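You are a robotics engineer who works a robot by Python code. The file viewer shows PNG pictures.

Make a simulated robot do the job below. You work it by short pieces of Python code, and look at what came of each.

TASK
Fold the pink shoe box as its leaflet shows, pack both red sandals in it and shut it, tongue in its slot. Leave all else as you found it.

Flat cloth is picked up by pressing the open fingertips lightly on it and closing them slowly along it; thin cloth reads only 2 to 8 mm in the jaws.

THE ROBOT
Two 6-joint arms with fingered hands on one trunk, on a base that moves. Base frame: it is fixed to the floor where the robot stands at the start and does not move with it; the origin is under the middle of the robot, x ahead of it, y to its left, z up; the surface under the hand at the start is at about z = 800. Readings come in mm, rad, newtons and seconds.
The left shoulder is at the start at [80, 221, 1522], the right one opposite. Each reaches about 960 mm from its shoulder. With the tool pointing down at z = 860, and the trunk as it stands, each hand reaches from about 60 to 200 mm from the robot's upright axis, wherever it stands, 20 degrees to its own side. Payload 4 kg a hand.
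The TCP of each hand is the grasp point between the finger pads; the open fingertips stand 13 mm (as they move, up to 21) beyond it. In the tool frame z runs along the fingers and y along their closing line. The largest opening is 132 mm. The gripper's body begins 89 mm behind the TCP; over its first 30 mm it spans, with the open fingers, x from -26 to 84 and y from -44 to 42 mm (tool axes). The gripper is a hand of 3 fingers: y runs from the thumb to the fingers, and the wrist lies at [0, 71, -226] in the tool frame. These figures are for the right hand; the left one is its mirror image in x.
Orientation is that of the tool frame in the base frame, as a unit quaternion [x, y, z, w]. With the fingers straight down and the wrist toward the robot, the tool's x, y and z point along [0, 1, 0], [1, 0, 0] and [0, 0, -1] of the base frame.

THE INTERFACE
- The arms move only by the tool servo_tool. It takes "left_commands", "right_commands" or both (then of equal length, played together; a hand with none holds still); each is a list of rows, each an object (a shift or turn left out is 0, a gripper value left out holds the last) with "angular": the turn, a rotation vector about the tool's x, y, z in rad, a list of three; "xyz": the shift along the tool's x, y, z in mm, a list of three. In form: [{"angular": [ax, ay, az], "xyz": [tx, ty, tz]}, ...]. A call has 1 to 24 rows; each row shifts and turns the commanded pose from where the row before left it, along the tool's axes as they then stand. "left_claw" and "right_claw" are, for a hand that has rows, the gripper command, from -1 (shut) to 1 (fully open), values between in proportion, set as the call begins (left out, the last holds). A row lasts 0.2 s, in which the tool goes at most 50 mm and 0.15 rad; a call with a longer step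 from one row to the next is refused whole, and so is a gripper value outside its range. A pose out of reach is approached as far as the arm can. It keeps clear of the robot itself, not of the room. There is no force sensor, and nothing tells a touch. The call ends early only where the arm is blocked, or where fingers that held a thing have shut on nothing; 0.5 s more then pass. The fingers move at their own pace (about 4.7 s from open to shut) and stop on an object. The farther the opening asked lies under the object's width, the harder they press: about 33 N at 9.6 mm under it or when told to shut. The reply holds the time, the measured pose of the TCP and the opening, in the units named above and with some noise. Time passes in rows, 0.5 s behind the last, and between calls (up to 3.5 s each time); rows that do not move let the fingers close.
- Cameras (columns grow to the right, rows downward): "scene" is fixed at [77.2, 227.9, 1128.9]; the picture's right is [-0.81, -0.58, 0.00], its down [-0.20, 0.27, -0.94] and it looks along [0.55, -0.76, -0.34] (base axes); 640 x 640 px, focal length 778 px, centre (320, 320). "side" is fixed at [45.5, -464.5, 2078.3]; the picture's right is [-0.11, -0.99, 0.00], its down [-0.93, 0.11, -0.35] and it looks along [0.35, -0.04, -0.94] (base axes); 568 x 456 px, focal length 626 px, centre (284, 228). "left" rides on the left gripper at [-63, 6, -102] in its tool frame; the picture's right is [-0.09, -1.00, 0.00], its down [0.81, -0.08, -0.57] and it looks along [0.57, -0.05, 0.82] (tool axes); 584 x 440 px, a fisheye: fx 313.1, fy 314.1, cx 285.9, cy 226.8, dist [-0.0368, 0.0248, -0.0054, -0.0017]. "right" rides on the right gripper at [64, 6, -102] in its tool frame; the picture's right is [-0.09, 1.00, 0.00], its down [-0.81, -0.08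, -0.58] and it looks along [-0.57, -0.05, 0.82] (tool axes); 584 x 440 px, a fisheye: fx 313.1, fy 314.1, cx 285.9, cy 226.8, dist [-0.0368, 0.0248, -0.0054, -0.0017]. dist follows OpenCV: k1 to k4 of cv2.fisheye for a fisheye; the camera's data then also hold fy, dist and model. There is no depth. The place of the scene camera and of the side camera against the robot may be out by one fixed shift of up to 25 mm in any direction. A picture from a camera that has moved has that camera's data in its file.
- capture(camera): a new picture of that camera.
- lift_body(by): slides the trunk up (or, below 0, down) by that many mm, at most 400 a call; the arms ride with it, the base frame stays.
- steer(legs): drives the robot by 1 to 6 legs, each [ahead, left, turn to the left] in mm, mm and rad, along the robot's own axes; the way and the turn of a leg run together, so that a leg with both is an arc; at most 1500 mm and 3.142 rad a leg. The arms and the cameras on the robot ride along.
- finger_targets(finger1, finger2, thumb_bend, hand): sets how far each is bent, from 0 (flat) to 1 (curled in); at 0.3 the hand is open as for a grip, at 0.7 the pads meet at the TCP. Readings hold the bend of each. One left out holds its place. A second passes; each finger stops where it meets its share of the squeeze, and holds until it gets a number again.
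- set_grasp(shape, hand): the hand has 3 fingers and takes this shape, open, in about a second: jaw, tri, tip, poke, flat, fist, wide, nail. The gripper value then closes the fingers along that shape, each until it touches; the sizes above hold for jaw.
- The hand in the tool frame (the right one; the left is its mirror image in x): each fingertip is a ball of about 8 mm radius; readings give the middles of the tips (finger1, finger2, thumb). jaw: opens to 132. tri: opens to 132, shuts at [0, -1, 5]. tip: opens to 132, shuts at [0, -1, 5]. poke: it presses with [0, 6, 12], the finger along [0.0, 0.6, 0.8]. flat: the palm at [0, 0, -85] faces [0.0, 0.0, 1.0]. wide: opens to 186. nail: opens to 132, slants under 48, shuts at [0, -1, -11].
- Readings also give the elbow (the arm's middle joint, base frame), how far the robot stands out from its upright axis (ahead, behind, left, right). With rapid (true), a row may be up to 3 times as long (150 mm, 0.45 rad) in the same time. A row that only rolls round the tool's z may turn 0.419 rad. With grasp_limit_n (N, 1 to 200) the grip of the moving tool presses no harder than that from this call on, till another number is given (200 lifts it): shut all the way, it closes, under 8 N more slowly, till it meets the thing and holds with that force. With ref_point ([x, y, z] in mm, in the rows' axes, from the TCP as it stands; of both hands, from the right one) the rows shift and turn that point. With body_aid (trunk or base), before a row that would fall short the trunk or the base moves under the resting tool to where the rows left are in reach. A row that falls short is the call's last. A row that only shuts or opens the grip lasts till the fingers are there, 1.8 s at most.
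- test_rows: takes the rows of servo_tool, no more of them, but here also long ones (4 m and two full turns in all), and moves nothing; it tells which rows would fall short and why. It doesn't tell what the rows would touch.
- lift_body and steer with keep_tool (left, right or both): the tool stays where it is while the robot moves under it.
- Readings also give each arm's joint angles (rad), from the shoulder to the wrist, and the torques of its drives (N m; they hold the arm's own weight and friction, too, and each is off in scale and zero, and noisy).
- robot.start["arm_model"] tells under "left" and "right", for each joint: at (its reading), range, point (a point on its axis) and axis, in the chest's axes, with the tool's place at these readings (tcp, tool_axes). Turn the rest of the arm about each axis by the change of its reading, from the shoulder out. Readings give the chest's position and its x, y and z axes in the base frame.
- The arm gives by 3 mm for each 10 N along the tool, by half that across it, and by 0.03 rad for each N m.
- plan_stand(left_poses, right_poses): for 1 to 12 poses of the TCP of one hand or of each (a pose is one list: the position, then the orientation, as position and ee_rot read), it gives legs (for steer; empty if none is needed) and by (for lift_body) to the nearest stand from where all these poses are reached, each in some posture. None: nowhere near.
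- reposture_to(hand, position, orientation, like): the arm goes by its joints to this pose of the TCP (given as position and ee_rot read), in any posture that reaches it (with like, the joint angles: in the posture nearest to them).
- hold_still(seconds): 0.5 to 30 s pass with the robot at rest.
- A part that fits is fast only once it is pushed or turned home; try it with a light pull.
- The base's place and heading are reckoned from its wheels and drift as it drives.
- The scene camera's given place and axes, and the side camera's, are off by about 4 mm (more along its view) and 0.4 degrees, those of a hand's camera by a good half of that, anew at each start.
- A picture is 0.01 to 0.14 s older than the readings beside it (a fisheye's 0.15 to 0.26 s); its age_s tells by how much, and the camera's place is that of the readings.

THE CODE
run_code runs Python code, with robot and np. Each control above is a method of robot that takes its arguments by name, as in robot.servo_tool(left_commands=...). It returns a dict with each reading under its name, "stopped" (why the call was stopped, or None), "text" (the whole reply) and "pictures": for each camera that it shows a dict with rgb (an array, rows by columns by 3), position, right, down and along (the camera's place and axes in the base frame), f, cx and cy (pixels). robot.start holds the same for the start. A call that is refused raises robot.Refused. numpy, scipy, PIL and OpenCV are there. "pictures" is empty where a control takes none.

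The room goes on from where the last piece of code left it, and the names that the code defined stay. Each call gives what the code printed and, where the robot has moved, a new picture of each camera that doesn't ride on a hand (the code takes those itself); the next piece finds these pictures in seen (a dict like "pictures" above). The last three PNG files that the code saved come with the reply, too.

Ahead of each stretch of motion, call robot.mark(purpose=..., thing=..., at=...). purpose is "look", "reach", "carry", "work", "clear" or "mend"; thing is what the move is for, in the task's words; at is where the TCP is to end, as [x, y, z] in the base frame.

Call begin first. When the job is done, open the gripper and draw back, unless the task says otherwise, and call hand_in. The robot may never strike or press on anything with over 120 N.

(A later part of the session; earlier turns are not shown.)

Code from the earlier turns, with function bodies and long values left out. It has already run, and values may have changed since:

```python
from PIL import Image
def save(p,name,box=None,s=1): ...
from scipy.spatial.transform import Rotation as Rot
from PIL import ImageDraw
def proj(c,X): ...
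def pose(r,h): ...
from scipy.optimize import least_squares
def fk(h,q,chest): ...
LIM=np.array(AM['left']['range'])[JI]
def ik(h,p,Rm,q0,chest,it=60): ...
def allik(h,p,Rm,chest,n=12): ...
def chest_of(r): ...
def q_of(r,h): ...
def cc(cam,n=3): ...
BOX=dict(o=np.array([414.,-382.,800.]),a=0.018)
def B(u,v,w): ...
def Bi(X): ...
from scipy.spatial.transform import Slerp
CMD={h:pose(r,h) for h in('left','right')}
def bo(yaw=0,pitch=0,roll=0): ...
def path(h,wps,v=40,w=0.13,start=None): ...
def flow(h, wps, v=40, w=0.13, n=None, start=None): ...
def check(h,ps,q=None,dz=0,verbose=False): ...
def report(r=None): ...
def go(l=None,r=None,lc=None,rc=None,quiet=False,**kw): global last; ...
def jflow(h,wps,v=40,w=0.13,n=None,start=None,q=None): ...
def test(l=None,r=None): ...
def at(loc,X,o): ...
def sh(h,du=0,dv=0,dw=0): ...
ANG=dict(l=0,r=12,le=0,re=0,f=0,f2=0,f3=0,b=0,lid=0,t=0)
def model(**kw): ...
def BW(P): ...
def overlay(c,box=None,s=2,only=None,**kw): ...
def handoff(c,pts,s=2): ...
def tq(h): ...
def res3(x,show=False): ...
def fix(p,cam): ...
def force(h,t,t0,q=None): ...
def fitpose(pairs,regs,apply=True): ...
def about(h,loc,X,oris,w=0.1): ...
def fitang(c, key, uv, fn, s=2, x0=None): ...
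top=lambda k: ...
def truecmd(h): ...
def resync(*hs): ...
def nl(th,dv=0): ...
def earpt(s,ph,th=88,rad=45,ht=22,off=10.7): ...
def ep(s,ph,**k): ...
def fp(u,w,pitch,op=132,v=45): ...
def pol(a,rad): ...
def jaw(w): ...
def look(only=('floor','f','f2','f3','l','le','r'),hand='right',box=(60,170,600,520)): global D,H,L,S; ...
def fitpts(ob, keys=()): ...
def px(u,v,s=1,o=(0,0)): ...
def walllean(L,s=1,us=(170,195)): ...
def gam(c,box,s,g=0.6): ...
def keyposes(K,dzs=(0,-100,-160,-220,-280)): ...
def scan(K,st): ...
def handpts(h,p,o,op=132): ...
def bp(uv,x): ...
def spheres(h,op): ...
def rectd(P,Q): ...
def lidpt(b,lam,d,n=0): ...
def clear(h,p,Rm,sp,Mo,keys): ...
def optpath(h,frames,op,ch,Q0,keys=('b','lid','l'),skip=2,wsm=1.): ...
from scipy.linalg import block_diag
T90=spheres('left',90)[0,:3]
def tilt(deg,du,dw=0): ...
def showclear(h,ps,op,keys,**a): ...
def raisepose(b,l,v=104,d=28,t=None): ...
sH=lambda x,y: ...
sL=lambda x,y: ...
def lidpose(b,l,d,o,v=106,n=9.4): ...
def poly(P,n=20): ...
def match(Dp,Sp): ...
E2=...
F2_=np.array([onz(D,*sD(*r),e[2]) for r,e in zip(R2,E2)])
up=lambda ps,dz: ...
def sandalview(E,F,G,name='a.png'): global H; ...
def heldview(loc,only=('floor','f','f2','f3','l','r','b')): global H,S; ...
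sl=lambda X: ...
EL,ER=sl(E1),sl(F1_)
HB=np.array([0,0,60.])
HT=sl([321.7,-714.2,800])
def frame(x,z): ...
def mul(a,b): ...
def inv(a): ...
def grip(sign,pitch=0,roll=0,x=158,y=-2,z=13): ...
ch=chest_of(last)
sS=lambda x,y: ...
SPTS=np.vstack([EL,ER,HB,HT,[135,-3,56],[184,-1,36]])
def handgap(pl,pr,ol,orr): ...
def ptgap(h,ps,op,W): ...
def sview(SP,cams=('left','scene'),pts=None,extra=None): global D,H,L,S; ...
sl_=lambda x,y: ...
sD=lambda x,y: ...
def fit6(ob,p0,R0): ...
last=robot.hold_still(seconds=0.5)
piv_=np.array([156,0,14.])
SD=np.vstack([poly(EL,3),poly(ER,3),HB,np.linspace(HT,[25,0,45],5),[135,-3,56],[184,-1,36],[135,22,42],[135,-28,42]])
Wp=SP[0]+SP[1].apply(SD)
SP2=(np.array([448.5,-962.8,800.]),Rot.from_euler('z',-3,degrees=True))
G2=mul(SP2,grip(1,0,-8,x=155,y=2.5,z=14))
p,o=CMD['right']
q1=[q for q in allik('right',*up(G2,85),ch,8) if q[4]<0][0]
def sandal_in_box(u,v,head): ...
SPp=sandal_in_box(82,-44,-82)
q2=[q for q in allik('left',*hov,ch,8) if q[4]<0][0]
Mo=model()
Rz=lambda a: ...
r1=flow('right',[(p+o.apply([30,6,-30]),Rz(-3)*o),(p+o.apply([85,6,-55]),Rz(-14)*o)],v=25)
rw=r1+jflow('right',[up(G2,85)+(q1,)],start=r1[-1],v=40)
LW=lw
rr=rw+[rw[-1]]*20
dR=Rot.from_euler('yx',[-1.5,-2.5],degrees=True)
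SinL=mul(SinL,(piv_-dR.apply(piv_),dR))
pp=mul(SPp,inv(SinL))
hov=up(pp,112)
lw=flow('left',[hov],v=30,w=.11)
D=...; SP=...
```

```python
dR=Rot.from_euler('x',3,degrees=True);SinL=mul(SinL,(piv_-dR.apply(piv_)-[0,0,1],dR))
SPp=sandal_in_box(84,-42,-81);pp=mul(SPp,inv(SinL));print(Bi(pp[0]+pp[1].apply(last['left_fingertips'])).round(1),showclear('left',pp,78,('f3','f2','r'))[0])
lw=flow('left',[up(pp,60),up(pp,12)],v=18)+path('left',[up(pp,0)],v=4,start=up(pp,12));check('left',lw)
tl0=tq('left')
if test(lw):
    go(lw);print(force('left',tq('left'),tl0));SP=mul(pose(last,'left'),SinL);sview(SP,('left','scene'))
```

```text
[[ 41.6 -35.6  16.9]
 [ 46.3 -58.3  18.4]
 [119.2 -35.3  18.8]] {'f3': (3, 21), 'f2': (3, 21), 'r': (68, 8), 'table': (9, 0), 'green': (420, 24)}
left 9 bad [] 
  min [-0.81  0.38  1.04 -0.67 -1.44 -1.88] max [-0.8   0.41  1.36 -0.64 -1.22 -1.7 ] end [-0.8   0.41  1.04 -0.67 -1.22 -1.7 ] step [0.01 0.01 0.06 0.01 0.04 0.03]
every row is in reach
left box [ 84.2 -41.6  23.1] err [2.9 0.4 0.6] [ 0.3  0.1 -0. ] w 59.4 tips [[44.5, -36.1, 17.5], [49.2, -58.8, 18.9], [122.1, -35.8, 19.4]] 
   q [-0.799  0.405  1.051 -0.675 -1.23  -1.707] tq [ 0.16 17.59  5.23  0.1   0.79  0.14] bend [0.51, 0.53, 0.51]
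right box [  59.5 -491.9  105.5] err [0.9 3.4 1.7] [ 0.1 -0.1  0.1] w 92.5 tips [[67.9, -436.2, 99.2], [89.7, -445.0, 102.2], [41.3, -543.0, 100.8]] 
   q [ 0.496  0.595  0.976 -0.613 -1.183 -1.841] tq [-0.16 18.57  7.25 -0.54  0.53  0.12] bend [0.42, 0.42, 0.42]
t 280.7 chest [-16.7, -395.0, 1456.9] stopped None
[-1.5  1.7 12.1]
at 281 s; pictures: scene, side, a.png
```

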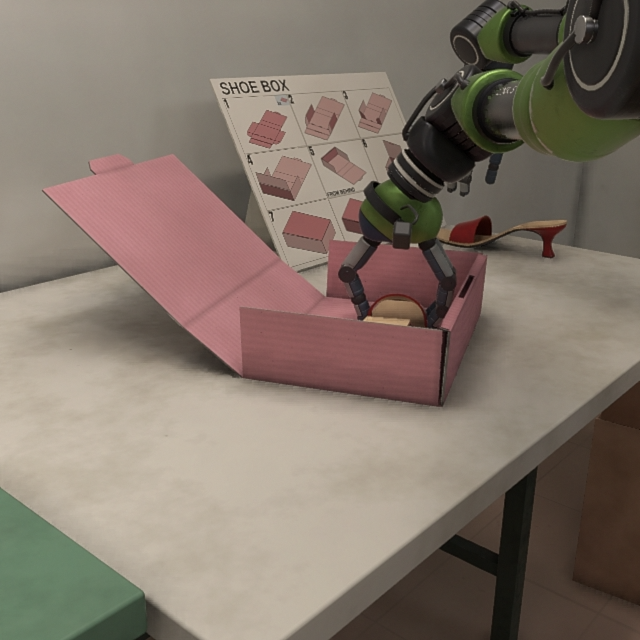

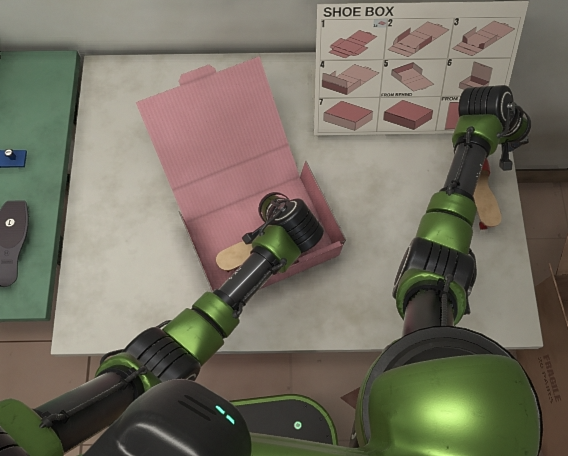

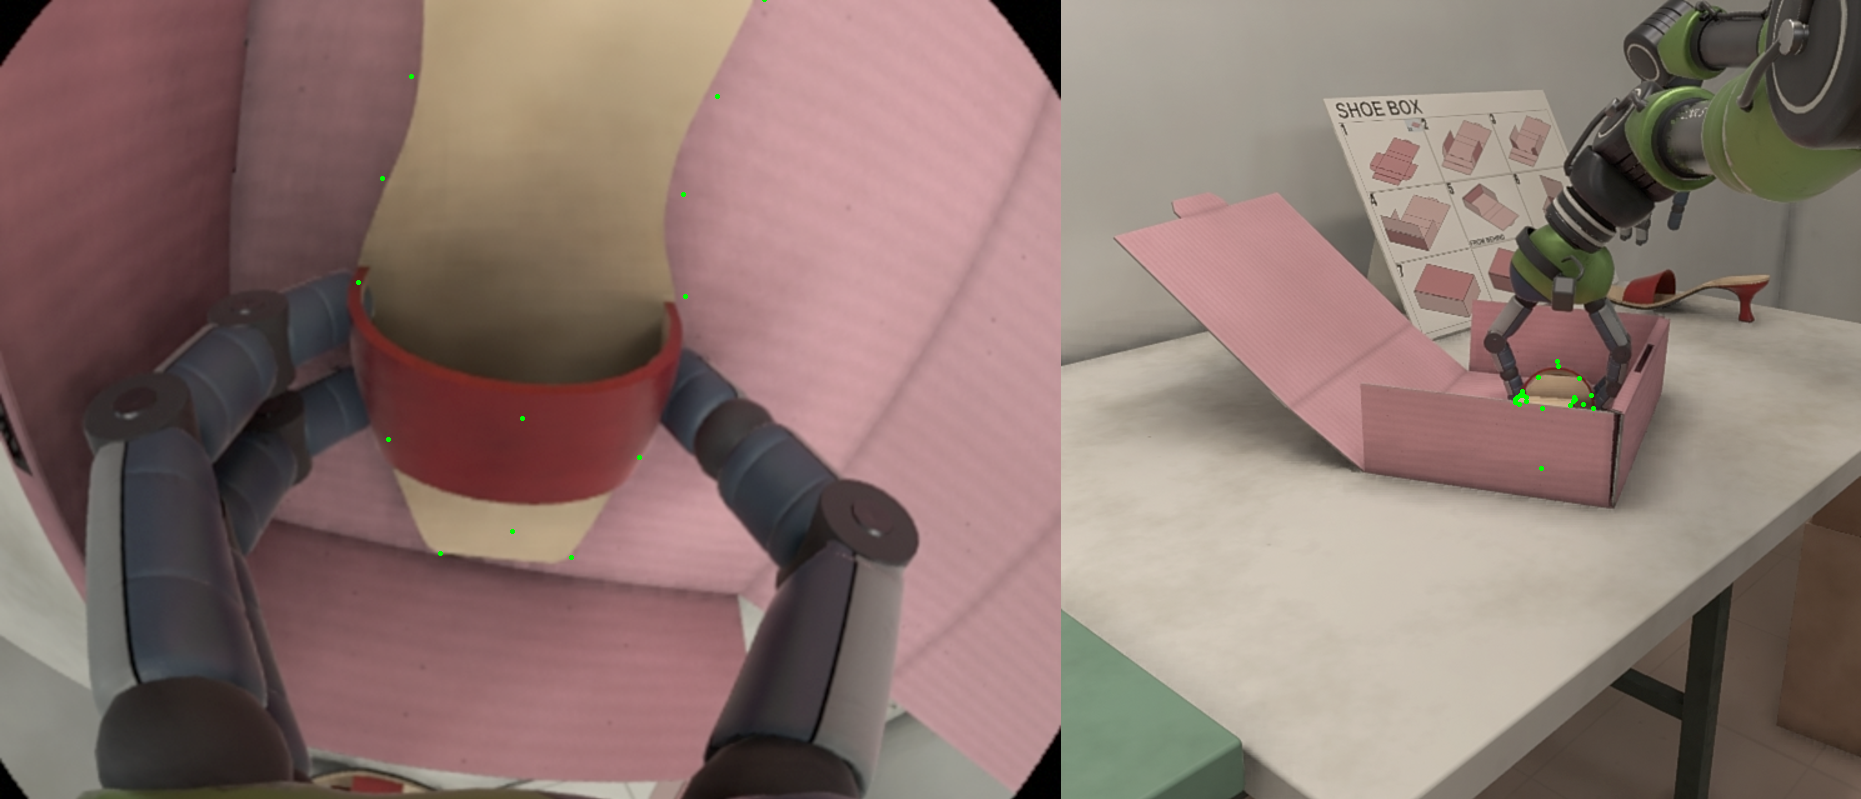

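```python
tg=sh('left',dw=105,du=2)
robot.mark(purpose='clear',thing='first red sandal',at=tg[0].tolist())
go([sh('left',dw=.5)]*3,lc=79,quiet=True);print(last['left_grip_width'])
if last['left_grip_width']>75:
    go(flow('left',[tg],v=20))
SP=SPp;sview(SP,('left','scene'))
sl2_=lambda X:SP2[1].inv().apply(np.array(X,float)-SP2[0])
sandalview(E2,F2_,G2,'b.png')
```

```text
78.9
left box [ 83.8 -37.7 125.7] err [-0.5  3.4 -1.8] [ 0.6  0.1 -0. ] w 78.8 tips [[34.2, -33.3, 120.5], [39.9, -56.8, 121.6], [131.4, -31.0, 122.2]] 
   q [-0.796  0.379  1.391 -0.635 -1.48  -1.906] tq [ 0.76 21.95  8.11 -0.79  0.43  0.09] bend [0.46, 0.46, 0.46]
right box [  59.3 -494.1  104.6] err [1.4 1.2 0.8] [ 0.1 -0.1  0.1] w 92.5 tips [[67.7, -438.4, 98.3], [89.5, -447.2, 101.3], [41.1, -545.2, 99.9]] 
   q [ 0.496  0.595  0.976 -0.613 -1.183 -1.841] tq [ 0.45 17.98  7.3  -0.44  0.38  0.1 ] bend [0.42, 0.42, 0.42]
t 284.0 chest [-16.1, -395.4, 1456.9] stopped None
at 284 s; pictures: scene, side, a.png, b.png
```

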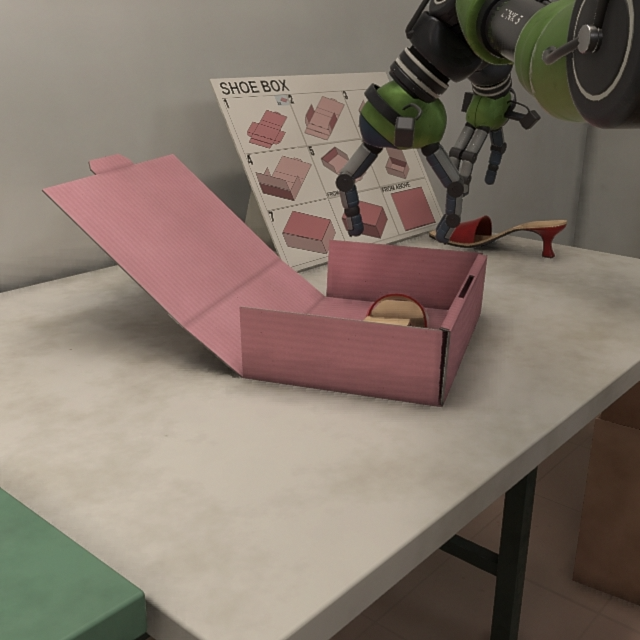

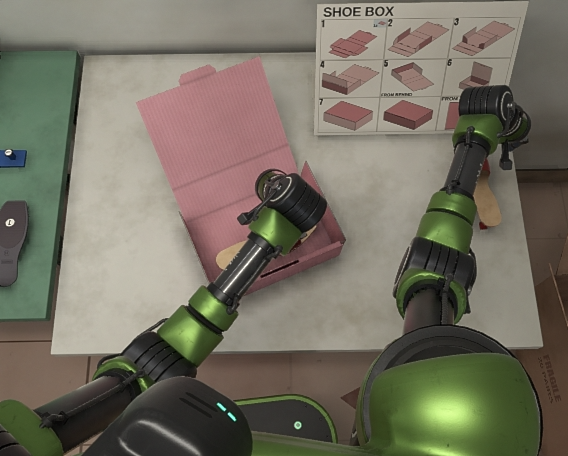

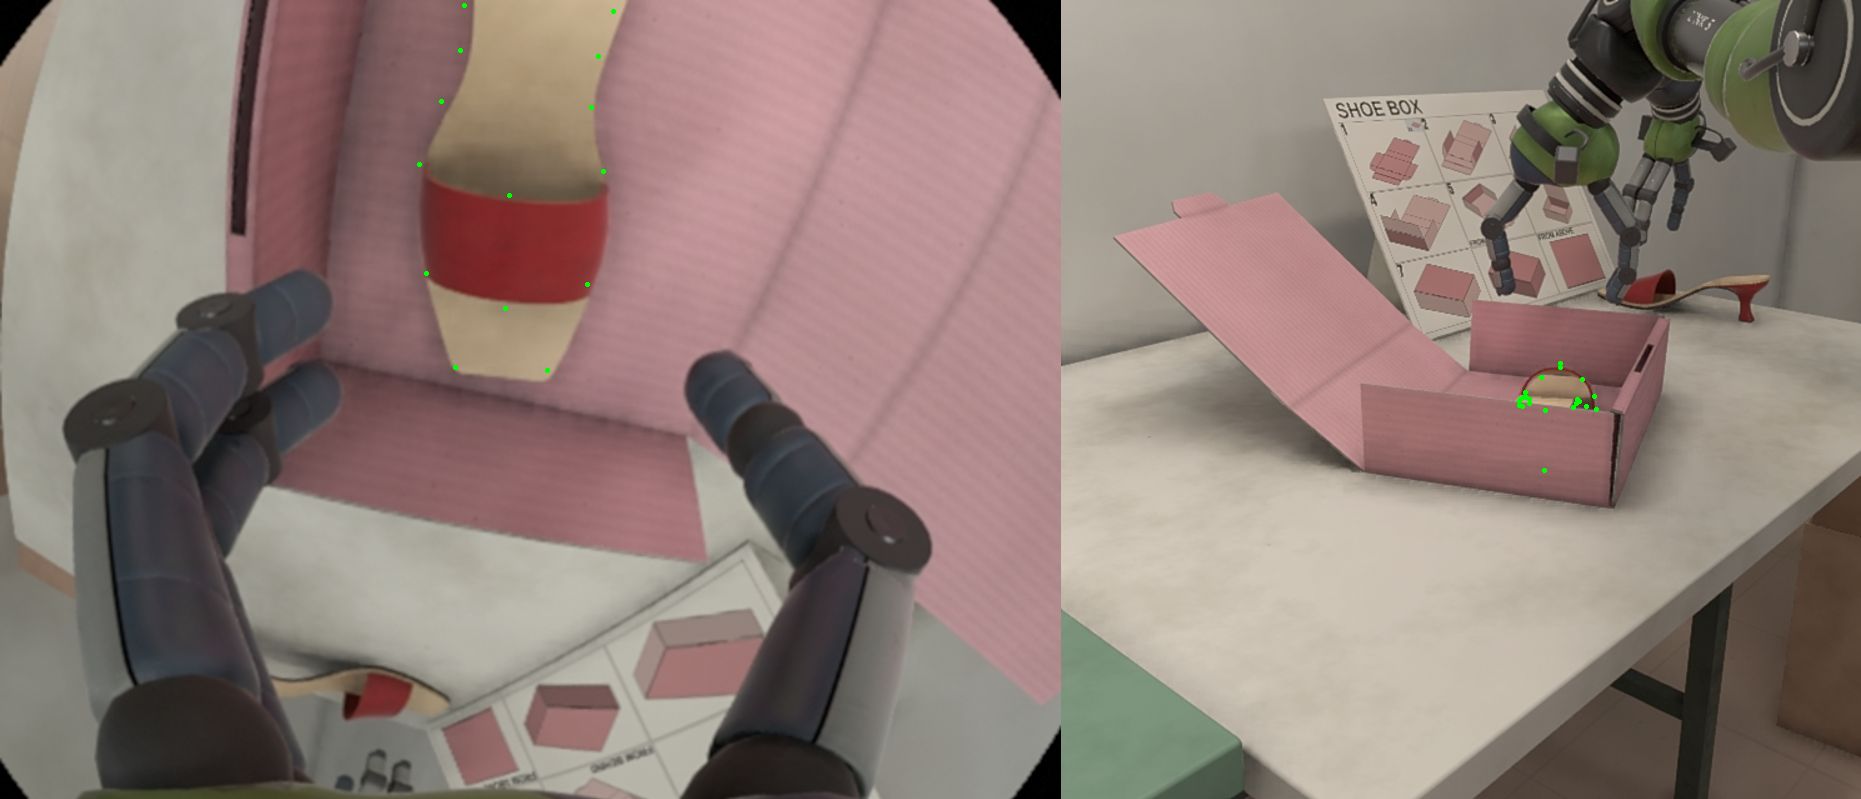

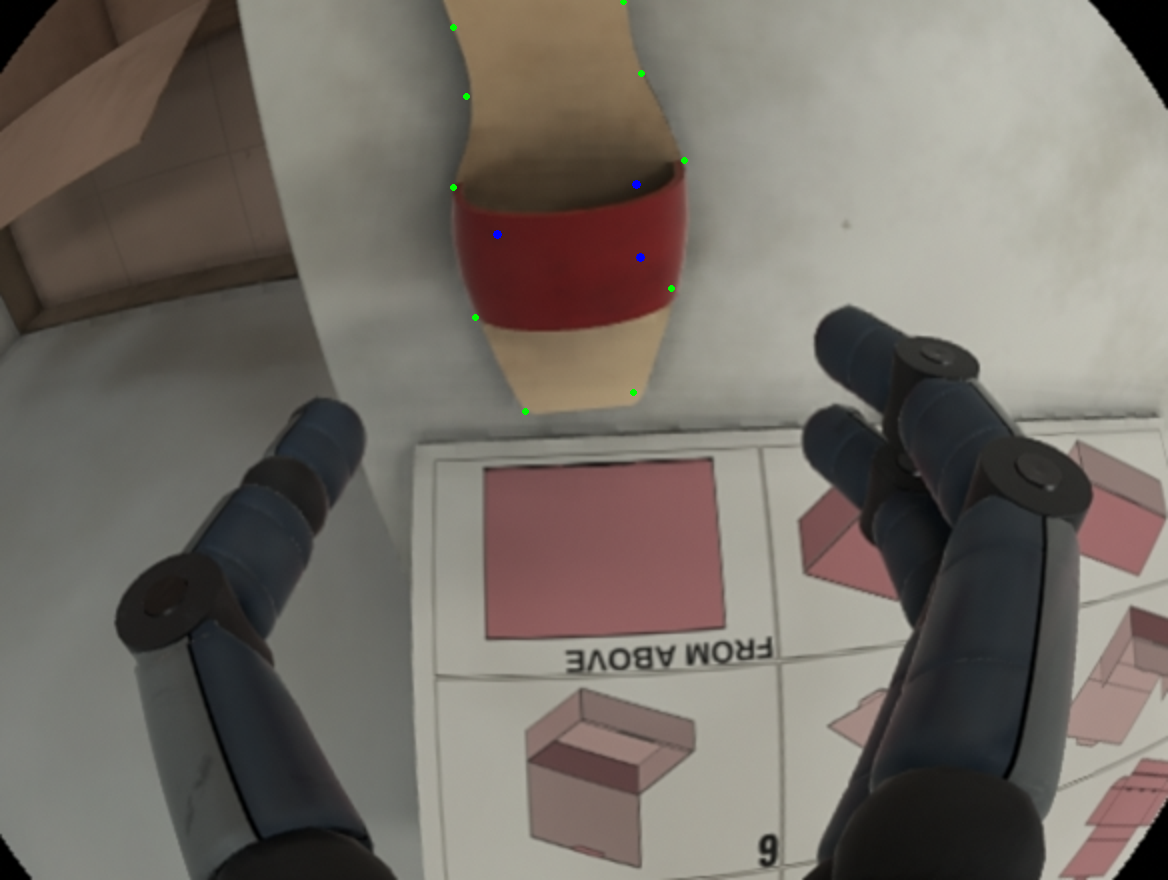

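```python
report()
print(BOX,ANG)
look()
```

```text
left box [ 83.8 -37.7 125.7] err [-0.5  3.4 -1.8] [ 0.6  0.1 -0. ] w 78.8 tips [[34.2, -33.3, 120.5], [39.9, -56.8, 121.6], [131.4, -31.0, 122.2]] 
   q [-0.796  0.379  1.391 -0.635 -1.48  -1.906] tq [ 0.76 21.95  8.11 -0.79  0.43  0.09] bend [0.46, 0.46, 0.46]
right box [  59.3 -494.1  104.6] err [1.4 1.2 0.8] [ 0.1 -0.1  0.1] w 92.5 tips [[67.7, -438.4, 98.3], [89.5, -447.2, 101.3], [41.1, -545.2, 99.9]] 
   q [ 0.496  0.595  0.976 -0.613 -1.183 -1.841] tq [ 0.45 17.98  7.3  -0.44  0.38  0.1 ] bend [0.42, 0.42, 0.42]
t 284.0 chest [-16.1, -395.4, 1456.9] stopped None
{'o': array([ 400.04 , -513.352,  800.   ]), 'a': 0.3031996402708572} {'l': 87.8826267777783, 'r': 82.3346000994531, 'le': 81, 're': 83, 'f': 88.72642219543954, 'f2': 85, 'f3': 98, 'b': 35.871910707085, 'lid': 4.446277525117484, 't': 0}
at 284 s; pictures: a.png, b.png
```

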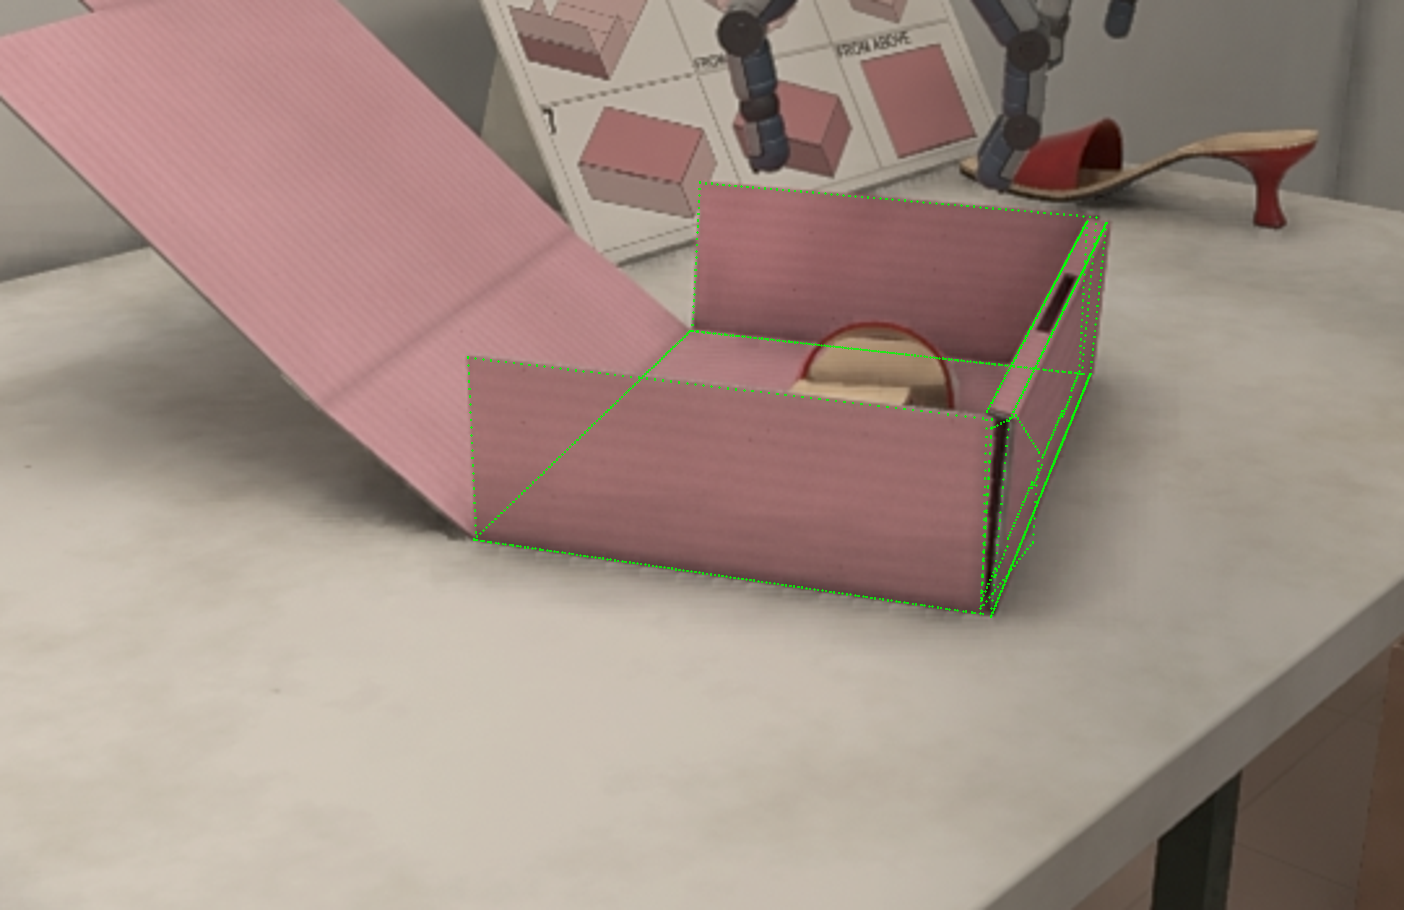

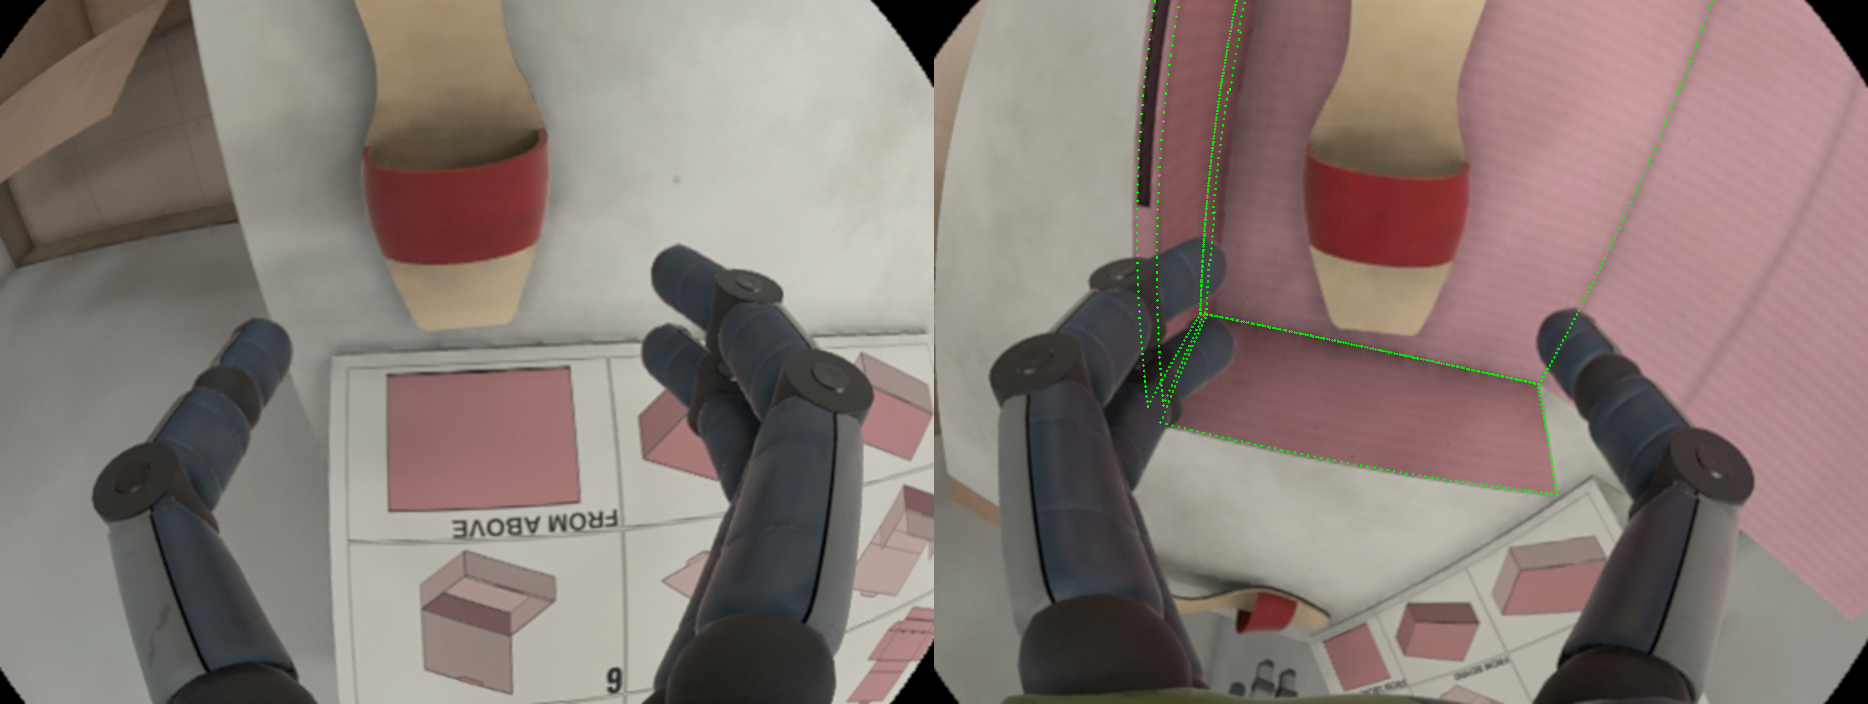

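```python
print(LIM,T90)
ch0=chest_of(last)
def chz(dz): return (ch0[0]+[0,0,dz],ch0[1])
def tryik(h,ps,dz,q0):
    q,e=ik(h,np.array(ps[0],float),ps[1],np.array(q0,float),chz(dz),200);return q.round(2),round(float(e),3)
qr=q_of(last,'right');ql=q_of(last,'left')
for dz in(-70,-55,-40,-25): print('G2',dz,tryik('right',G2,dz,qr))
for dz in(-55,0,50,100):
    print('--- dz',dz)
    for op,p in((60,-30),(60,-45),(90,-30),(90,-40),(132,-20),(132,-28)):
        print(' R',op,p,tryik('right',fp(-6,90,p,op,0),dz,[.5,0,1.8,0,-1.8,-1.5]))
    for yaw in(-180,-150):
        print(' Lfin',yaw,tryik('left',at([0,-75,4],B(210,0,70),bo(yaw,-10)),dz,ql))
    print(' Lfin0',tryik('left',at([0,74,4.8],B(210,20,70),bo(-30,10)),dz,[-.5,.5,1,0,-1,1]))
    print(' Lstart',tryik('left',lidpose(36,4.5,130,bo(-58,-84)),dz,[0,.5,1.2,0,-1.5,0]))
save(D['rgb'],'a.png')
```

```text
[[-1.867  1.867]
 [-1.152  2.164]
 [ 0.035  2.566]
 [-2.862  2.862]
 [-2.007  2.007]
 [-3.002  3.002]] [  0.  -53.    4.8]
G2 -70 (array([ 0.5 ,  0.62,  0.87, -0.63, -1.13, -1.8 ]), 0.0)
G2 -55 (array([ 0.5 ,  0.64,  0.81, -0.65, -1.08, -1.76]), 0.0)
G2 -40 (array([ 0.5 ,  0.66,  0.72, -0.67, -1.04, -1.72]), 0.0)
G2 -25 (array([ 0.5 ,  0.69,  0.63, -0.7 , -0.98, -1.67]), 0.0)
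--- dz -55
 R 60 -30 (array([-0.28, -0.3 ,  2.2 , -0.  , -2.01, -0.02]), 0.083)
 R 60 -45 (array([-0.28, -0.46,  2.22,  0.  , -1.67, -0.03]), 0.0)
 R 90 -30 (array([-0.28, -0.34,  2.2 , -0.  , -2.01, -0.03]), 0.041)
 R 90 -40 (array([-0.28, -0.45,  2.22,  0.  , -1.77, -0.03]), 0.0)
 R 132 -20 (array([-0.28, -0.28,  2.21, -0.01, -2.01, -0.03]), 0.335)
 R 132 -28 (array([-0.28, -0.37,  2.21, -0.01, -2.01, -0.03]), 0.048)
 Lfin -180 (array([-0.61,  0.45,  1.35, -0.41, -1.47, -2.25]), 0.0)
 Lfin -150 (array([-0.65,  0.61,  1.09, -0.52, -1.63, -1.72]), 0.0)
 Lfin0 (array([-0.43,  0.79,  0.73,  0.23, -2.01,  0.31]), 0.462)
 Lstart (array([ 0.02,  0.32,  1.4 ,  0.53, -1.16, -0.81]), 0.0)
--- dz 0
 R 60 -30 (array([-0.28, -0.32,  2.05, -0.  , -1.9 , -0.02]), 0.0)
 R 60 -45 (array([-0.28, -0.46,  2.06,  0.  , -1.51, -0.03]), 0.0)
 R 90 -30 (array([-0.28, -0.35,  2.05, -0.  , -1.87, -0.03]), 0.0)
 R 90 -40 (array([-0.28, -0.45,  2.06,  0.  , -1.61, -0.03]), 0.0)
 R 132 -20 (array([-0.28, -0.3 ,  2.04, -0.01, -2.01, -0.03]), 0.096)
 R 132 -28 (array([-0.28, -0.39,  2.06, -0.01, -1.88, -0.03]), 0.0)
 Lfin -180 (array([-0.61,  0.45,  1.2 , -0.42, -1.33, -2.19]), 0.0)
 Lfin -150 (array([-0.65,  0.62,  0.9 , -0.52, -1.48, -1.63]), 0.0)
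 Lfin0 (array([-0.44,  0.92,  0.28,  0.19, -2.01,  0.23]), 0.024)
 Lstart (array([ 0.02,  0.32,  1.23,  0.58, -1.02, -0.9 ]), 0.0)
--- dz 50
 R 60 -30 (array([-0.28, -0.32,  1.9 , -0.  , -1.76, -0.02]), 0.0)
 R 60 -45 (array([-0.28, -0.44,  1.9 ,  0.  , -1.37, -0.03]), 0.0)
 R 90 -30 (array([-0.28, -0.35,  1.9 , -0.  , -1.73, -0.02]), 0.0)
 R 90 -40 (array([-0.28, -0.43,  1.9 ,  0.  , -1.47, -0.03]), 0.0)
 R 132 -20 (array([-0.28, -0.3 ,  1.89, -0.01, -1.94, -0.02]), 0.0)
 R 132 -28 (array([-0.28, -0.37,  1.9 , -0.01, -1.74, -0.03]), 0.0)
 Lfin -180 (array([-0.61,  0.47,  1.02, -0.44, -1.18, -2.12]), 0.0)
 Lfin -150 (array([-0.65,  0.69,  0.64, -0.54, -1.31, -1.53]), 0.0)
 Lfin0 (array([-0.44,  0.79,  0.43,  0.18, -2.01,  0.23]), 0.091)
 Lstart (array([ 0.02,  0.36,  1.04,  0.64, -0.88, -1.02]), 0.0)
--- dz 100
 R 60 -30 (array([-0.28, -0.29,  1.74, -0.  , -1.62, -0.02]), 0.0)
 R 60 -45 (array([-0.28, -0.4 ,  1.73,  0.  , -1.23, -0.03]), 0.0)
 R 90 -30 (array([-0.28, -0.32,  1.74, -0.  , -1.59, -0.02]), 0.0)
 R 90 -40 (array([-0.28, -0.39,  1.72,  0.  , -1.33, -0.03]), 0.0)
 R 132 -20 (array([-0.28, -0.28,  1.72, -0.01, -1.79, -0.02]), 0.0)
 R 132 -28 (array([-0.28, -0.35,  1.73, -0.01, -1.6 , -0.02]), 0.0)
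 Lfin -180 (array([-0.61,  0.53,  0.77, -0.49, -1.01, -2.02]), 0.0)
 Lfin -150 (array([-0.65,  0.92,  0.03, -0.62, -0.99, -1.32]), 0.06)
 Lfin0 (array([-0.44,  0.85,  0.19,  0.16, -1.84,  0.19]), 0.193)
 Lstart (array([ 0.02,  0.44,  0.75,  0.77, -0.73, -1.2 ]), 0.0)
at 284 s; pictures: a.png
```

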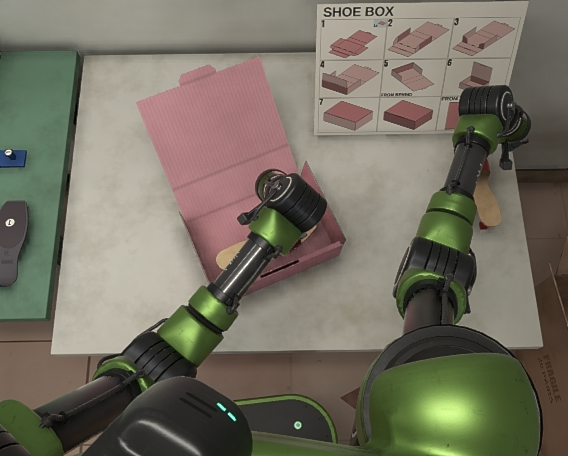

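```python
def optpath2(h,frames,ch,Q0,ci=16,keys=('b','lid','l','t'),wsm=1.):
    # frames: (angles, box point for sphere ci, opening, orientation or None, weight)
    N=len(frames);Ms=[model(**f[0]) for f in frames];SP=[spheres(h,f[2]) for f in frames]
    mm=np.full(28,8.);mm[8:13]=[0,1,2,4,6];mm[16:21]=[-1,0,1,3,6];mm[:4]=[4,4,4,6]
    def one(k,q):
        sp=SP[k];p,Rm,_,_=fk(h,q,ch);c=clear(h,p,Rm,sp,Ms[k],keys);r=[Bi(p+Rm@sp[ci,:3])-frames[k][1]]
        for kk,d in c.items(): r.append(np.minimum(0,d-(mm if kk in('lid','b') else 20))*.7)
        r.append(100*np.minimum(0,q-LIM[:,0]-[.1,.1,.7,.1,.12,.12]));r.append(100*np.minimum(0,LIM[:,1]-.1-q));r.append([60*max(0,q[4]+.6)])
        r.append(np.zeros(3) if frames[k][3] is None else frames[k][4]*(frames[k][3].inv()*Rot.from_matrix(Rm)).as_rotvec())
        return np.concatenate(r)
    def f(x):
        Q=x.reshape(N,6);return np.concatenate([one(k,Q[k]) for k in range(N)]+[wsm*4*np.diff(Q,axis=0).ravel(),wsm*8*np.diff(Q,2,axis=0).ravel()])
    def jac(x):
        Q=x.reshape(N,6);Js=[]
        for k in range(N):
            r0=one(k,Q[k]);Js.append(np.array([(one(k,Q[k]+1e-5*e)-r0)/1e-5 for e in np.eye(6)]).T)
        return np.vstack([block_diag(*Js),wsm*4*np.kron(np.diff(np.eye(N),axis=0),np.eye(6)),wsm*8*np.kron(np.diff(np.eye(N),2,axis=0),np.eye(6))])
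    so=least_squares(f,np.ravel(Q0),jac,max_nfev=60);Q=so.x.reshape(N,6);Rb=Rot.from_euler('z',-BOX['a']).as_matrix()
    for k in range(N):
        p,Rm,_,_=fk(h,Q[k],ch);c=clear(h,p,Rm,SP[k],Ms[k],keys)
        print(list(frames[k][0].values()),Q[k].round(2),'err',np.abs(one(k,Q[k])).max().round(1),'z',(Rb@Rm)[:,2].round(2),'y',(Rb@Rm)[:,1].round(2),{kk:(int(d.min()),int(d.argmin())) for kk,d in c.items() if kk!='t'})
    return Q
def LP(b,l,d,v,n=9.4): return np.insert(lidpt(b,l,d,n),1,v)
FR=[(36,4.5,135,120),(50,5,135,120),(65,6,135,118),(80,8,135,112),(93,10,135,102),(93,25,135,80),(93,40,135,50),(93,55,135,40),(93,70,135,40),(93,86,135,40)]
frames=[(dict(b=b,lid=l),LP(b,l,d,v),79,None,0) for b,l,d,v in FR]
frames[-1]=frames[-1][:3]+(bo(-180,6),40)
Q0=np.linspace([0,.4,1.,.5,-1.2,-1.7],[-.6,.4,1.3,-.4,-1.1,-2.2],len(FR))
QL=optpath2('left',frames,chz(20),Q0)
```

```text
[36, 4.5] [-0.15  0.25  1.18  0.12 -0.96  0.07] err 4.1 z [ 0.83 -0.39 -0.39] y [ 0.42 -0.02  0.91] {'b': (16, 5), 'lid': (-5, 17), 'l': (38, 25), 'table': (33, 0), 'green': (191, 25)}
[50, 5] [-0.09  0.13  1.34  0.23 -0.85 -0.37] err 4.6 z [ 0.77 -0.61 -0.22] y [ 0.18 -0.12  0.98] {'b': (39, 5), 'lid': (-6, 17), 'l': (54, 24), 'table': (65, 2), 'green': (178, 25)}
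[65, 6] [-0.03  0.04  1.48  0.31 -0.78 -0.87] err 5.4 z [ 0.61 -0.78 -0.12] y [-0.16 -0.27  0.95] {'b': (67, 3), 'lid': (-7, 17), 'l': (69, 24), 'table': (96, 5), 'green': (175, 25)}
[80, 8] [-0.01 -0.    1.67  0.2  -0.73 -1.48] err 8.3 z [ 0.38 -0.88 -0.27] y [-0.67 -0.47  0.58] {'b': (119, 24), 'lid': (-10, 18), 'l': (114, 24), 'table': (155, 24), 'green': (206, 25)}
[93, 10] [-0.3  -0.1   1.97 -0.34 -0.59 -2.12] err 6.6 z [ 0.4  -0.62 -0.67] y [-0.9  -0.13 -0.41] {'b': (126, 16), 'lid': (-7, 8), 'l': (130, 16), 'table': (204, 16), 'green': (298, 24)}
[93, 25] [-0.4   0.1   1.89 -0.24 -1.03 -2.36] err 2.6 z [ 0.15 -0.42 -0.89] y [-0.98  0.05 -0.19] {'b': (126, 16), 'lid': (0, 18), 'l': (130, 16), 'table': (195, 16), 'green': (339, 24)}
[93, 40] [-0.5   0.21  1.74 -0.27 -1.21 -2.39] err 0.0 z [ 0.   -0.27 -0.96] y [-0.99  0.15 -0.05] {'b': (103, 0), 'lid': (0, 16), 'l': (130, 16), 'table': (175, 16), 'green': (369, 24)}
[93, 55] [-0.59  0.24  1.63 -0.38 -1.28 -2.32] err 0.0 z [-0.03 -0.15 -0.99] y [-0.99  0.12  0.01] {'b': (72, 0), 'lid': (0, 16), 'l': (119, 16), 'table': (150, 16), 'green': (382, 24)}
[93, 70] [-0.66  0.24  1.54 -0.53 -1.3  -2.2 ] err 0.0 z [ 0.01 -0.06 -1.  ] y [-1.    0.06 -0.01] {'b': (50, 0), 'lid': (0, 16), 'l': (102, 16), 'table': (119, 16), 'green': (383, 24)}
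[93, 86] [-0.73  0.23  1.45 -0.7  -1.27 -2.04] err 0.2 z [ 0.1 -0.  -1. ] y [-1.   0.  -0.1] {'b': (36, 0), 'lid': (0, 8), 'l': (91, 16), 'table': (82, 8), 'green': (380, 24)}
at 284 s; pictures: none, as the robot has not moved
```

```python
Rb=lambda:Rot.from_euler('z',BOX['a'])
def lidori(a,tilt,spin=0,px=0):
    a=np.radians(a);t=np.radians(tilt);y=np.array([np.cos(a),0,np.sin(a)]);n=np.array([-np.sin(a),0,np.cos(a)])
    z=np.cos(t)*np.array([0,-1,0])+np.sin(t)*n
    R=Rot.from_matrix(np.c_[np.cross(y,z),y,z])
    return Rb()*Rot.from_rotvec(n*np.radians(spin))*R*Rot.from_euler('x',px,degrees=True)
FB=lambda op:np.array([-12,op/2+8,4.8])
for dz in(0,30):
  print('dz',dz)
  for (b,l,d,v),tilt in zip(FR,[-10,-5,0,10,25,45,65,80,90,90]):
    s=''
    for spin in(-40,-20,0,20):
        ps=at(FB(79),BW(LP(b,l,d,v)),lidori(b+l,tilt,spin));q,e=tryik('left',ps,dz,[-.2,.4,1.2,.2,-1.2,-1.8])
        s+=' | %d %s'%(spin,q if e<2e-3 else 'no')
    print(b,l,s)
print((Rb().inv()*lidori(90,0,20)).as_matrix().round(2))
```

```text
dz 0
36 4.5  | -40 no | -20 no | 0 no | 20 no
50 5  | -40 no | -20 no | 0 no | 20 no
65 6  | -40 [ 0.05  0.63  0.98  0.26 -1.87 -1.25] | -20 [ 0.12  0.54  0.94  0.58 -1.69 -1.29] | 0 [ 0.16  0.52  0.76  0.91 -1.48 -1.45] | 20 no
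80 8  | -40 [ 0.    0.43  1.37  0.22 -1.9  -1.33] | -20 [ 0.09  0.38  1.26  0.54 -1.68 -1.44] | 0 [ 0.13  0.4   1.01  0.88 -1.49 -1.67] | 20 [ 0.11  0.58  0.45  1.28 -1.37 -2.1 ]
93 10  | -40 [-0.07  0.36  1.51  0.16 -1.91 -1.47] | -20 [ 0.02  0.34  1.37  0.47 -1.69 -1.65] | 0 [ 0.06  0.38  1.11  0.8  -1.52 -1.92] | 20 [ 0.06  0.56  0.61  1.15 -1.42 -2.34]
93 25  | -40 [-0.18  0.41  1.45  0.04 -1.93 -1.64] | -20 [-0.11  0.4   1.34  0.32 -1.72 -1.86] | 0 [-0.06  0.45  1.13  0.61 -1.55 -2.14] | 20 [-0.05  0.59  0.77  0.91 -1.45 -2.52]
93 40  | -40 [-0.33  0.48  1.32 -0.12 -1.92 -1.75] | -20 [-0.28  0.47  1.28  0.08 -1.73 -1.99] | 0 [-0.25  0.5   1.18  0.32 -1.57 -2.27] | 20 [-0.22  0.56  1.02  0.57 -1.46 -2.6 ]
93 55  | -40 [-0.45  0.49  1.27 -0.31 -1.9  -1.79] | -20 [-0.43  0.47  1.29 -0.17 -1.71 -2.05] | 0 [-0.41  0.47  1.28  0.   -1.56 -2.32] | 20 [-0.39  0.48  1.25  0.22 -1.45 -2.62]
93 70  | -40 [-0.56  0.45  1.27 -0.5  -1.86 -1.76] | -20 [-0.56  0.43  1.32 -0.43 -1.67 -2.02] | 0 [-0.56  0.4   1.36 -0.3  -1.5  -2.29] | 20 [-0.56  0.38  1.4  -0.13 -1.37 -2.59]
93 86  | -40 [-0.67  0.32  1.39 -0.69 -1.75 -1.58] | -20 [-0.68  0.29  1.42 -0.66 -1.54 -1.85] | 0 [-0.68  0.27  1.46 -0.57 -1.35 -2.14] | 20 [-0.67  0.24  1.49 -0.41 -1.18 -2.46]
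dz 30
36 4.5  | -40 no | -20 no | 0 no | 20 no
50 5  | -40 no | -20 no | 0 no | 20 no
65 6  | -40 [ 0.05  0.64  0.86  0.26 -1.78 -1.27] | -20 [ 0.12  0.57  0.8   0.57 -1.59 -1.35] | 0 [ 0.16  0.61  0.5   0.93 -1.38 -1.59] | 20 no
80 8  | -40 [ 0.    0.42  1.29  0.22 -1.82 -1.35] | -20 [ 0.09  0.39  1.16  0.54 -1.6  -1.49] | 0 [ 0.13  0.44  0.85  0.89 -1.41 -1.76] | 20 no
93 10  | -40 [-0.07  0.35  1.43  0.15 -1.83 -1.49] | -20 [ 0.02  0.34  1.28  0.47 -1.62 -1.69] | 0 [ 0.06  0.41  0.98  0.8  -1.45 -1.99] | 20 no
93 25  | -40 [-0.18  0.39  1.38  0.04 -1.84 -1.65] | -20 [-0.11  0.4   1.26  0.31 -1.64 -1.88] | 0 [-0.06  0.47  1.02  0.61 -1.47 -2.2 ] | 20 [-0.05  0.66  0.54  0.93 -1.36 -2.65]
93 40  | -40 [-0.33  0.47  1.25 -0.12 -1.84 -1.74] | -20 [-0.28  0.47  1.2   0.08 -1.64 -2.  ] | 0 [-0.25  0.5   1.09  0.32 -1.48 -2.3 ] | 20 [-0.22  0.58  0.9   0.58 -1.38 -2.65]
93 55  | -40 [-0.45  0.49  1.19 -0.3  -1.82 -1.77] | -20 [-0.43  0.47  1.21 -0.17 -1.63 -2.03] | 0 [-0.41  0.47  1.2   0.   -1.47 -2.32] | 20 [-0.39  0.48  1.17  0.22 -1.36 -2.64]
93 70  | -40 [-0.56  0.45  1.19 -0.49 -1.78 -1.72] | -20 [-0.56  0.42  1.23 -0.42 -1.59 -1.98] | 0 [-0.56  0.4   1.28 -0.31 -1.42 -2.27] | 20 [-0.56  0.37  1.32 -0.13 -1.28 -2.58]
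93 86  | -40 [-0.67  0.32  1.3  -0.68 -1.68 -1.53] | -20 [-0.68  0.29  1.33 -0.66 -1.47 -1.8 ] | 0 [-0.68  0.27  1.37 -0.58 -1.27 -2.09] | 20 [-0.67  0.24  1.41 -0.42 -1.1  -2.42]
[[ 1.    0.    0.  ]
 [ 0.    0.34 -0.94]
 [-0.    0.94  0.34]]
at 284 s; pictures: none, as the robot has not moved
```

```python
def dense(h,op):
    s=1 if h=='right' else -1;I=lambda a:np.interp(op,[0,21,69,132],a);out=[]
    for x,sg,k2 in((0,-1,[20,29,49,69]),(12,1,[26,35,53,70]),(-12,1,[26,35,53,70])):
        P=np.array([[op/2+8,4.8],[I(k2),I([-13,-15,-19,-20])],[I([39,46,57,62]),I([-45,-47,-52,-54])],[30,-93]]);R=[8,10,11,12]
        for t in np.linspace(0,2.85,20): out.append([x,sg*np.interp(t,range(4),P[:,0]),np.interp(t,range(4),P[:,1]),np.interp(t,range(4),R)])
    return np.array(out+[[68*s,6,-108,20],[0,0,-125,47],[0,40,-175,42],[0,71,-226,58]],float)
def touch(b,l,d,v,tilt,spin,px,op,gap=0):
    o=lidori(b+l,tilt,spin,px);Mo=model(b=b,lid=l);sp=dense('left',op)
    for n in np.arange(70,5,-.5):
        ps=at(FB(op),BW(LP(b,l,d,v,n)),o);c=clear('left',ps[0],o.as_matrix(),sp,Mo,('lid','b','l'))
        if min(c['lid'].min(),c['b'].min())<=1.4+gap: break
    return ps,n,{k:(int(x.min()),int(x.argmin())) for k,x in c.items()}
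for op in(30,60):
 for d in(90,110,130):
  for tilt in(-35,-25,-15):
   for spin in(-20,0):
    ps,n,c=touch(36,4.5,d,116,tilt,spin,0,op);q,e=tryik('left',ps,0,[0,.4,1.2,.2,-1.2,-1.2])
    if e<2e-3 and q[2]>.65: print(op,d,tilt,spin,n,q,c)
```

```text
at 284 s; pictures: none, as the robot has not moved
```

```python
for op in(30,):
 for d in(70,100,130):
  for tilt in(-45,-30):
   for spin in(-30,0):
    ps,n,c=touch(36,4.5,d,116,tilt,spin,0,op)
    print(op,d,tilt,spin,n,tryik('left',ps,0,[0,.4,1.2,.2,-1.2,-1.2]),tryik('left',ps,-50,[0,.4,1.2,.2,-1.2,-1.2]),Bi(ps[0]+ps[1].apply([0,71,-226])).round(),c['table'],c['lid'])
ps=lidpose(36,4.5,130,bo(-58,-84));print(Bi(ps[0]+ps[1].apply([0,71,-226])),(Rb().inv()*ps[1]).as_matrix().round(2))
```

```text
30 70 -45 -30 56.5 (array([-0.01,  0.72,  0.55,  0.22, -1.49, -0.61]), 0.024) (array([-0.01,  0.71,  0.69,  0.23, -1.62, -0.58]), 0.0) [350. 241. 250.] (11, 0) (1, 55)
30 70 -45 0 39.0 (array([ 0.03,  0.46,  0.84,  0.61, -1.34, -0.41]), 0.0) (array([ 0.03,  0.41,  1.08,  0.59, -1.49, -0.3 ]), 0.0) [278. 288. 212.] (18, 0) (1, 51)
30 70 -30 -30 38.0 (array([ 0.05,  0.74,  0.5 ,  0.34, -1.62, -0.84]), 0.113) (array([ 0.05,  0.77,  0.55,  0.35, -1.7 , -0.81]), 0.024) [383. 270. 237.] (23, 0) (1, 53)
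30 70 -30 0 27.0 (array([ 0.11,  0.63,  0.45,  0.8 , -1.33, -0.82]), 0.0) (array([ 0.11,  0.49,  0.86,  0.77, -1.52, -0.63]), 0.0) [303. 322. 183.] (25, 6) (1, 49)
30 100 -45 -30 56.5 (array([ 0.  ,  0.81,  0.43,  0.22, -1.47, -0.62]), 0.056) (array([ 0.  ,  0.81,  0.56,  0.23, -1.6 , -0.6 ]), 0.0) [373. 241. 269.] (31, 0) (1, 55)
30 100 -45 0 39.0 (array([ 0.04,  0.52,  0.8 ,  0.61, -1.36, -0.4 ]), 0.0) (array([ 0.04,  0.47,  1.04,  0.59, -1.51, -0.3 ]), 0.0) [301. 288. 231.] (37, 0) (1, 51)
30 100 -30 -30 38.0 (array([ 0.06,  0.79,  0.49,  0.34, -1.65, -0.84]), 0.141) (array([ 0.06,  1.06,  0.03,  0.35, -1.48, -0.9 ]), 0.069) [406. 270. 257.] (43, 0) (1, 53)
30 100 -30 0 27.0 (array([ 0.11,  0.75,  0.29,  0.81, -1.3 , -0.86]), 0.0) (array([ 0.11,  0.56,  0.8 ,  0.77, -1.53, -0.62]), 0.0) [326. 322. 202.] (45, 6) (1, 49)
30 130 -45 -30 56.5 (array([ 0.01,  0.78,  0.58,  0.21, -1.58, -0.61]), 0.076) (array([ 0.01,  0.97,  0.29,  0.22, -1.5 , -0.63]), 0.0) [396. 241. 289.] (50, 0) (1, 55)
30 130 -45 0 39.0 (array([ 0.05,  0.59,  0.74,  0.61, -1.37, -0.41]), 0.0) (array([ 0.05,  0.54,  0.98,  0.59, -1.53, -0.3 ]), 0.0) [324. 288. 251.] (57, 0) (1, 51)
30 130 -30 -30 38.0 (array([ 0.07,  0.83,  0.47,  0.33, -1.68, -0.84]), 0.173) (array([ 0.07,  1.09,  0.03,  0.34, -1.52, -0.9 ]), 0.105) [429. 270. 276.] (62, 0) (1, 53)
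30 130 -30 0 27.0 (array([ 0.12,  0.93,  0.03,  0.82, -1.23, -0.94]), 0.019) (array([ 0.12,  0.64,  0.73,  0.77, -1.54, -0.63]), 0.0) [348. 322. 222.] (64, 6) (1, 49)
[253.89  289.665 271.68 ] [[ 0.85  0.06  0.53]
 [ 0.53 -0.09 -0.84]
 [-0.    0.99 -0.1 ]]
at 284 s; pictures: none, as the robot has not moved
```

```python
LW=up(lidpose(36,4.5,130,bo(-58,-84),106,32),-20)
LW0=(LW[0]+Rb().apply([-25,85,25]),LW[1])
mid=(B(170,150,190),Slerp([0,1],Rot.concatenate([CMD['left'][1],LW[1]]))(.5))
pl=jflow('left',[mid,LW0,LW],v=45,w=.14)
check('left',pl)
def pclear(h,pl,op,keys,**a):
    Mo=model(**a);sp=dense(h,op)
    for i,ps in enumerate(pl):
        c=clear(h,ps[0],ps[1].as_matrix(),sp,Mo,keys);print(i,Bi(ps[0]).round(),{k:int(x.min()) for k,x in c.items()})
pclear('left',pl,90,('l','f2','b','lid','t'))
test(pl)
```

```text
left 19 bad [] 
  min [-0.7   0.04  1.02 -0.56 -1.54 -1.89] max [ 0.18  0.39  1.93  0.65 -0.9  -1.01] end [ 0.03  0.39  1.02  0.64 -0.9  -1.01] step [0.1  0.07 0.16 0.09 0.11 0.07]
0 [104.  -6. 135.] {'l': 133, 'f2': 60, 'b': 119, 'lid': 125, 't': 240, 'table': 118, 'green': 413}
1 [120.  28. 142.] {'l': 100, 'f2': 77, 'b': 114, 'lid': 117, 't': 226, 'table': 122, 'green': 377}
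2 [131.  59. 149.] {'l': 74, 'f2': 93, 'b': 111, 'lid': 112, 't': 223, 'table': 126, 'green': 341}
3 [139.  87. 156.] {'l': 58, 'f2': 107, 'b': 110, 'lid': 111, 't': 229, 'table': 129, 'green': 311}
4 [146. 109. 162.] {'l': 53, 'f2': 121, 'b': 110, 'lid': 111, 't': 237, 'table': 131, 'green': 286}
5 [152. 127. 169.] {'l': 57, 'f2': 135, 'b': 112, 'lid': 112, 't': 244, 'table': 134, 'green': 266}
6 [159. 140. 177.] {'l': 64, 'f2': 151, 'b': 116, 'lid': 115, 't': 247, 'table': 138, 'green': 252}
7 [167. 148. 187.] {'l': 72, 'f2': 169, 'b': 120, 'lid': 118, 't': 246, 'table': 143, 'green': 243}
8 [179. 152. 196.] {'l': 78, 'f2': 189, 'b': 120, 'lid': 118, 't': 240, 'table': 148, 'green': 237}
9 [195. 152. 199.] {'l': 79, 'f2': 206, 'b': 115, 'lid': 109, 't': 229, 'table': 148, 'green': 230}
10 [214. 153. 200.] {'l': 81, 'f2': 208, 'b': 107, 'lid': 98, 't': 215, 'table': 146, 'green': 222}
11 [235. 154. 199.] {'l': 85, 'f2': 212, 'b': 101, 'lid': 85, 't': 201, 'table': 143, 'green': 211}
12 [258. 158. 198.] {'l': 94, 'f2': 218, 'b': 97, 'lid': 71, 't': 187, 'table': 139, 'green': 196}
13 [282. 164. 194.] {'l': 106, 'f2': 226, 'b': 96, 'lid': 57, 't': 171, 'table': 134, 'green': 179}
14 [308. 172. 188.] {'l': 122, 'f2': 236, 'b': 99, 'lid': 45, 't': 159, 'table': 126, 'green': 162}
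15 [336. 183. 178.] {'l': 138, 'f2': 249, 'b': 108, 'lid': 40, 't': 152, 'table': 114, 'green': 141}
16 [370. 188. 157.] {'l': 128, 'f2': 264, 'b': 118, 'lid': 47, 't': 136, 'table': 93, 'green': 118}
17 [384. 149. 146.] {'l': 104, 'f2': 261, 'b': 102, 'lid': 19, 't': 93, 'table': 81, 'green': 129}
18 [384. 105. 140.] {'l': 86, 'f2': 254, 'b': 87, 'lid': 13, 't': 54, 'table': 76, 'green': 153}
every row is in reach
at 284 s; pictures: scene, side
```

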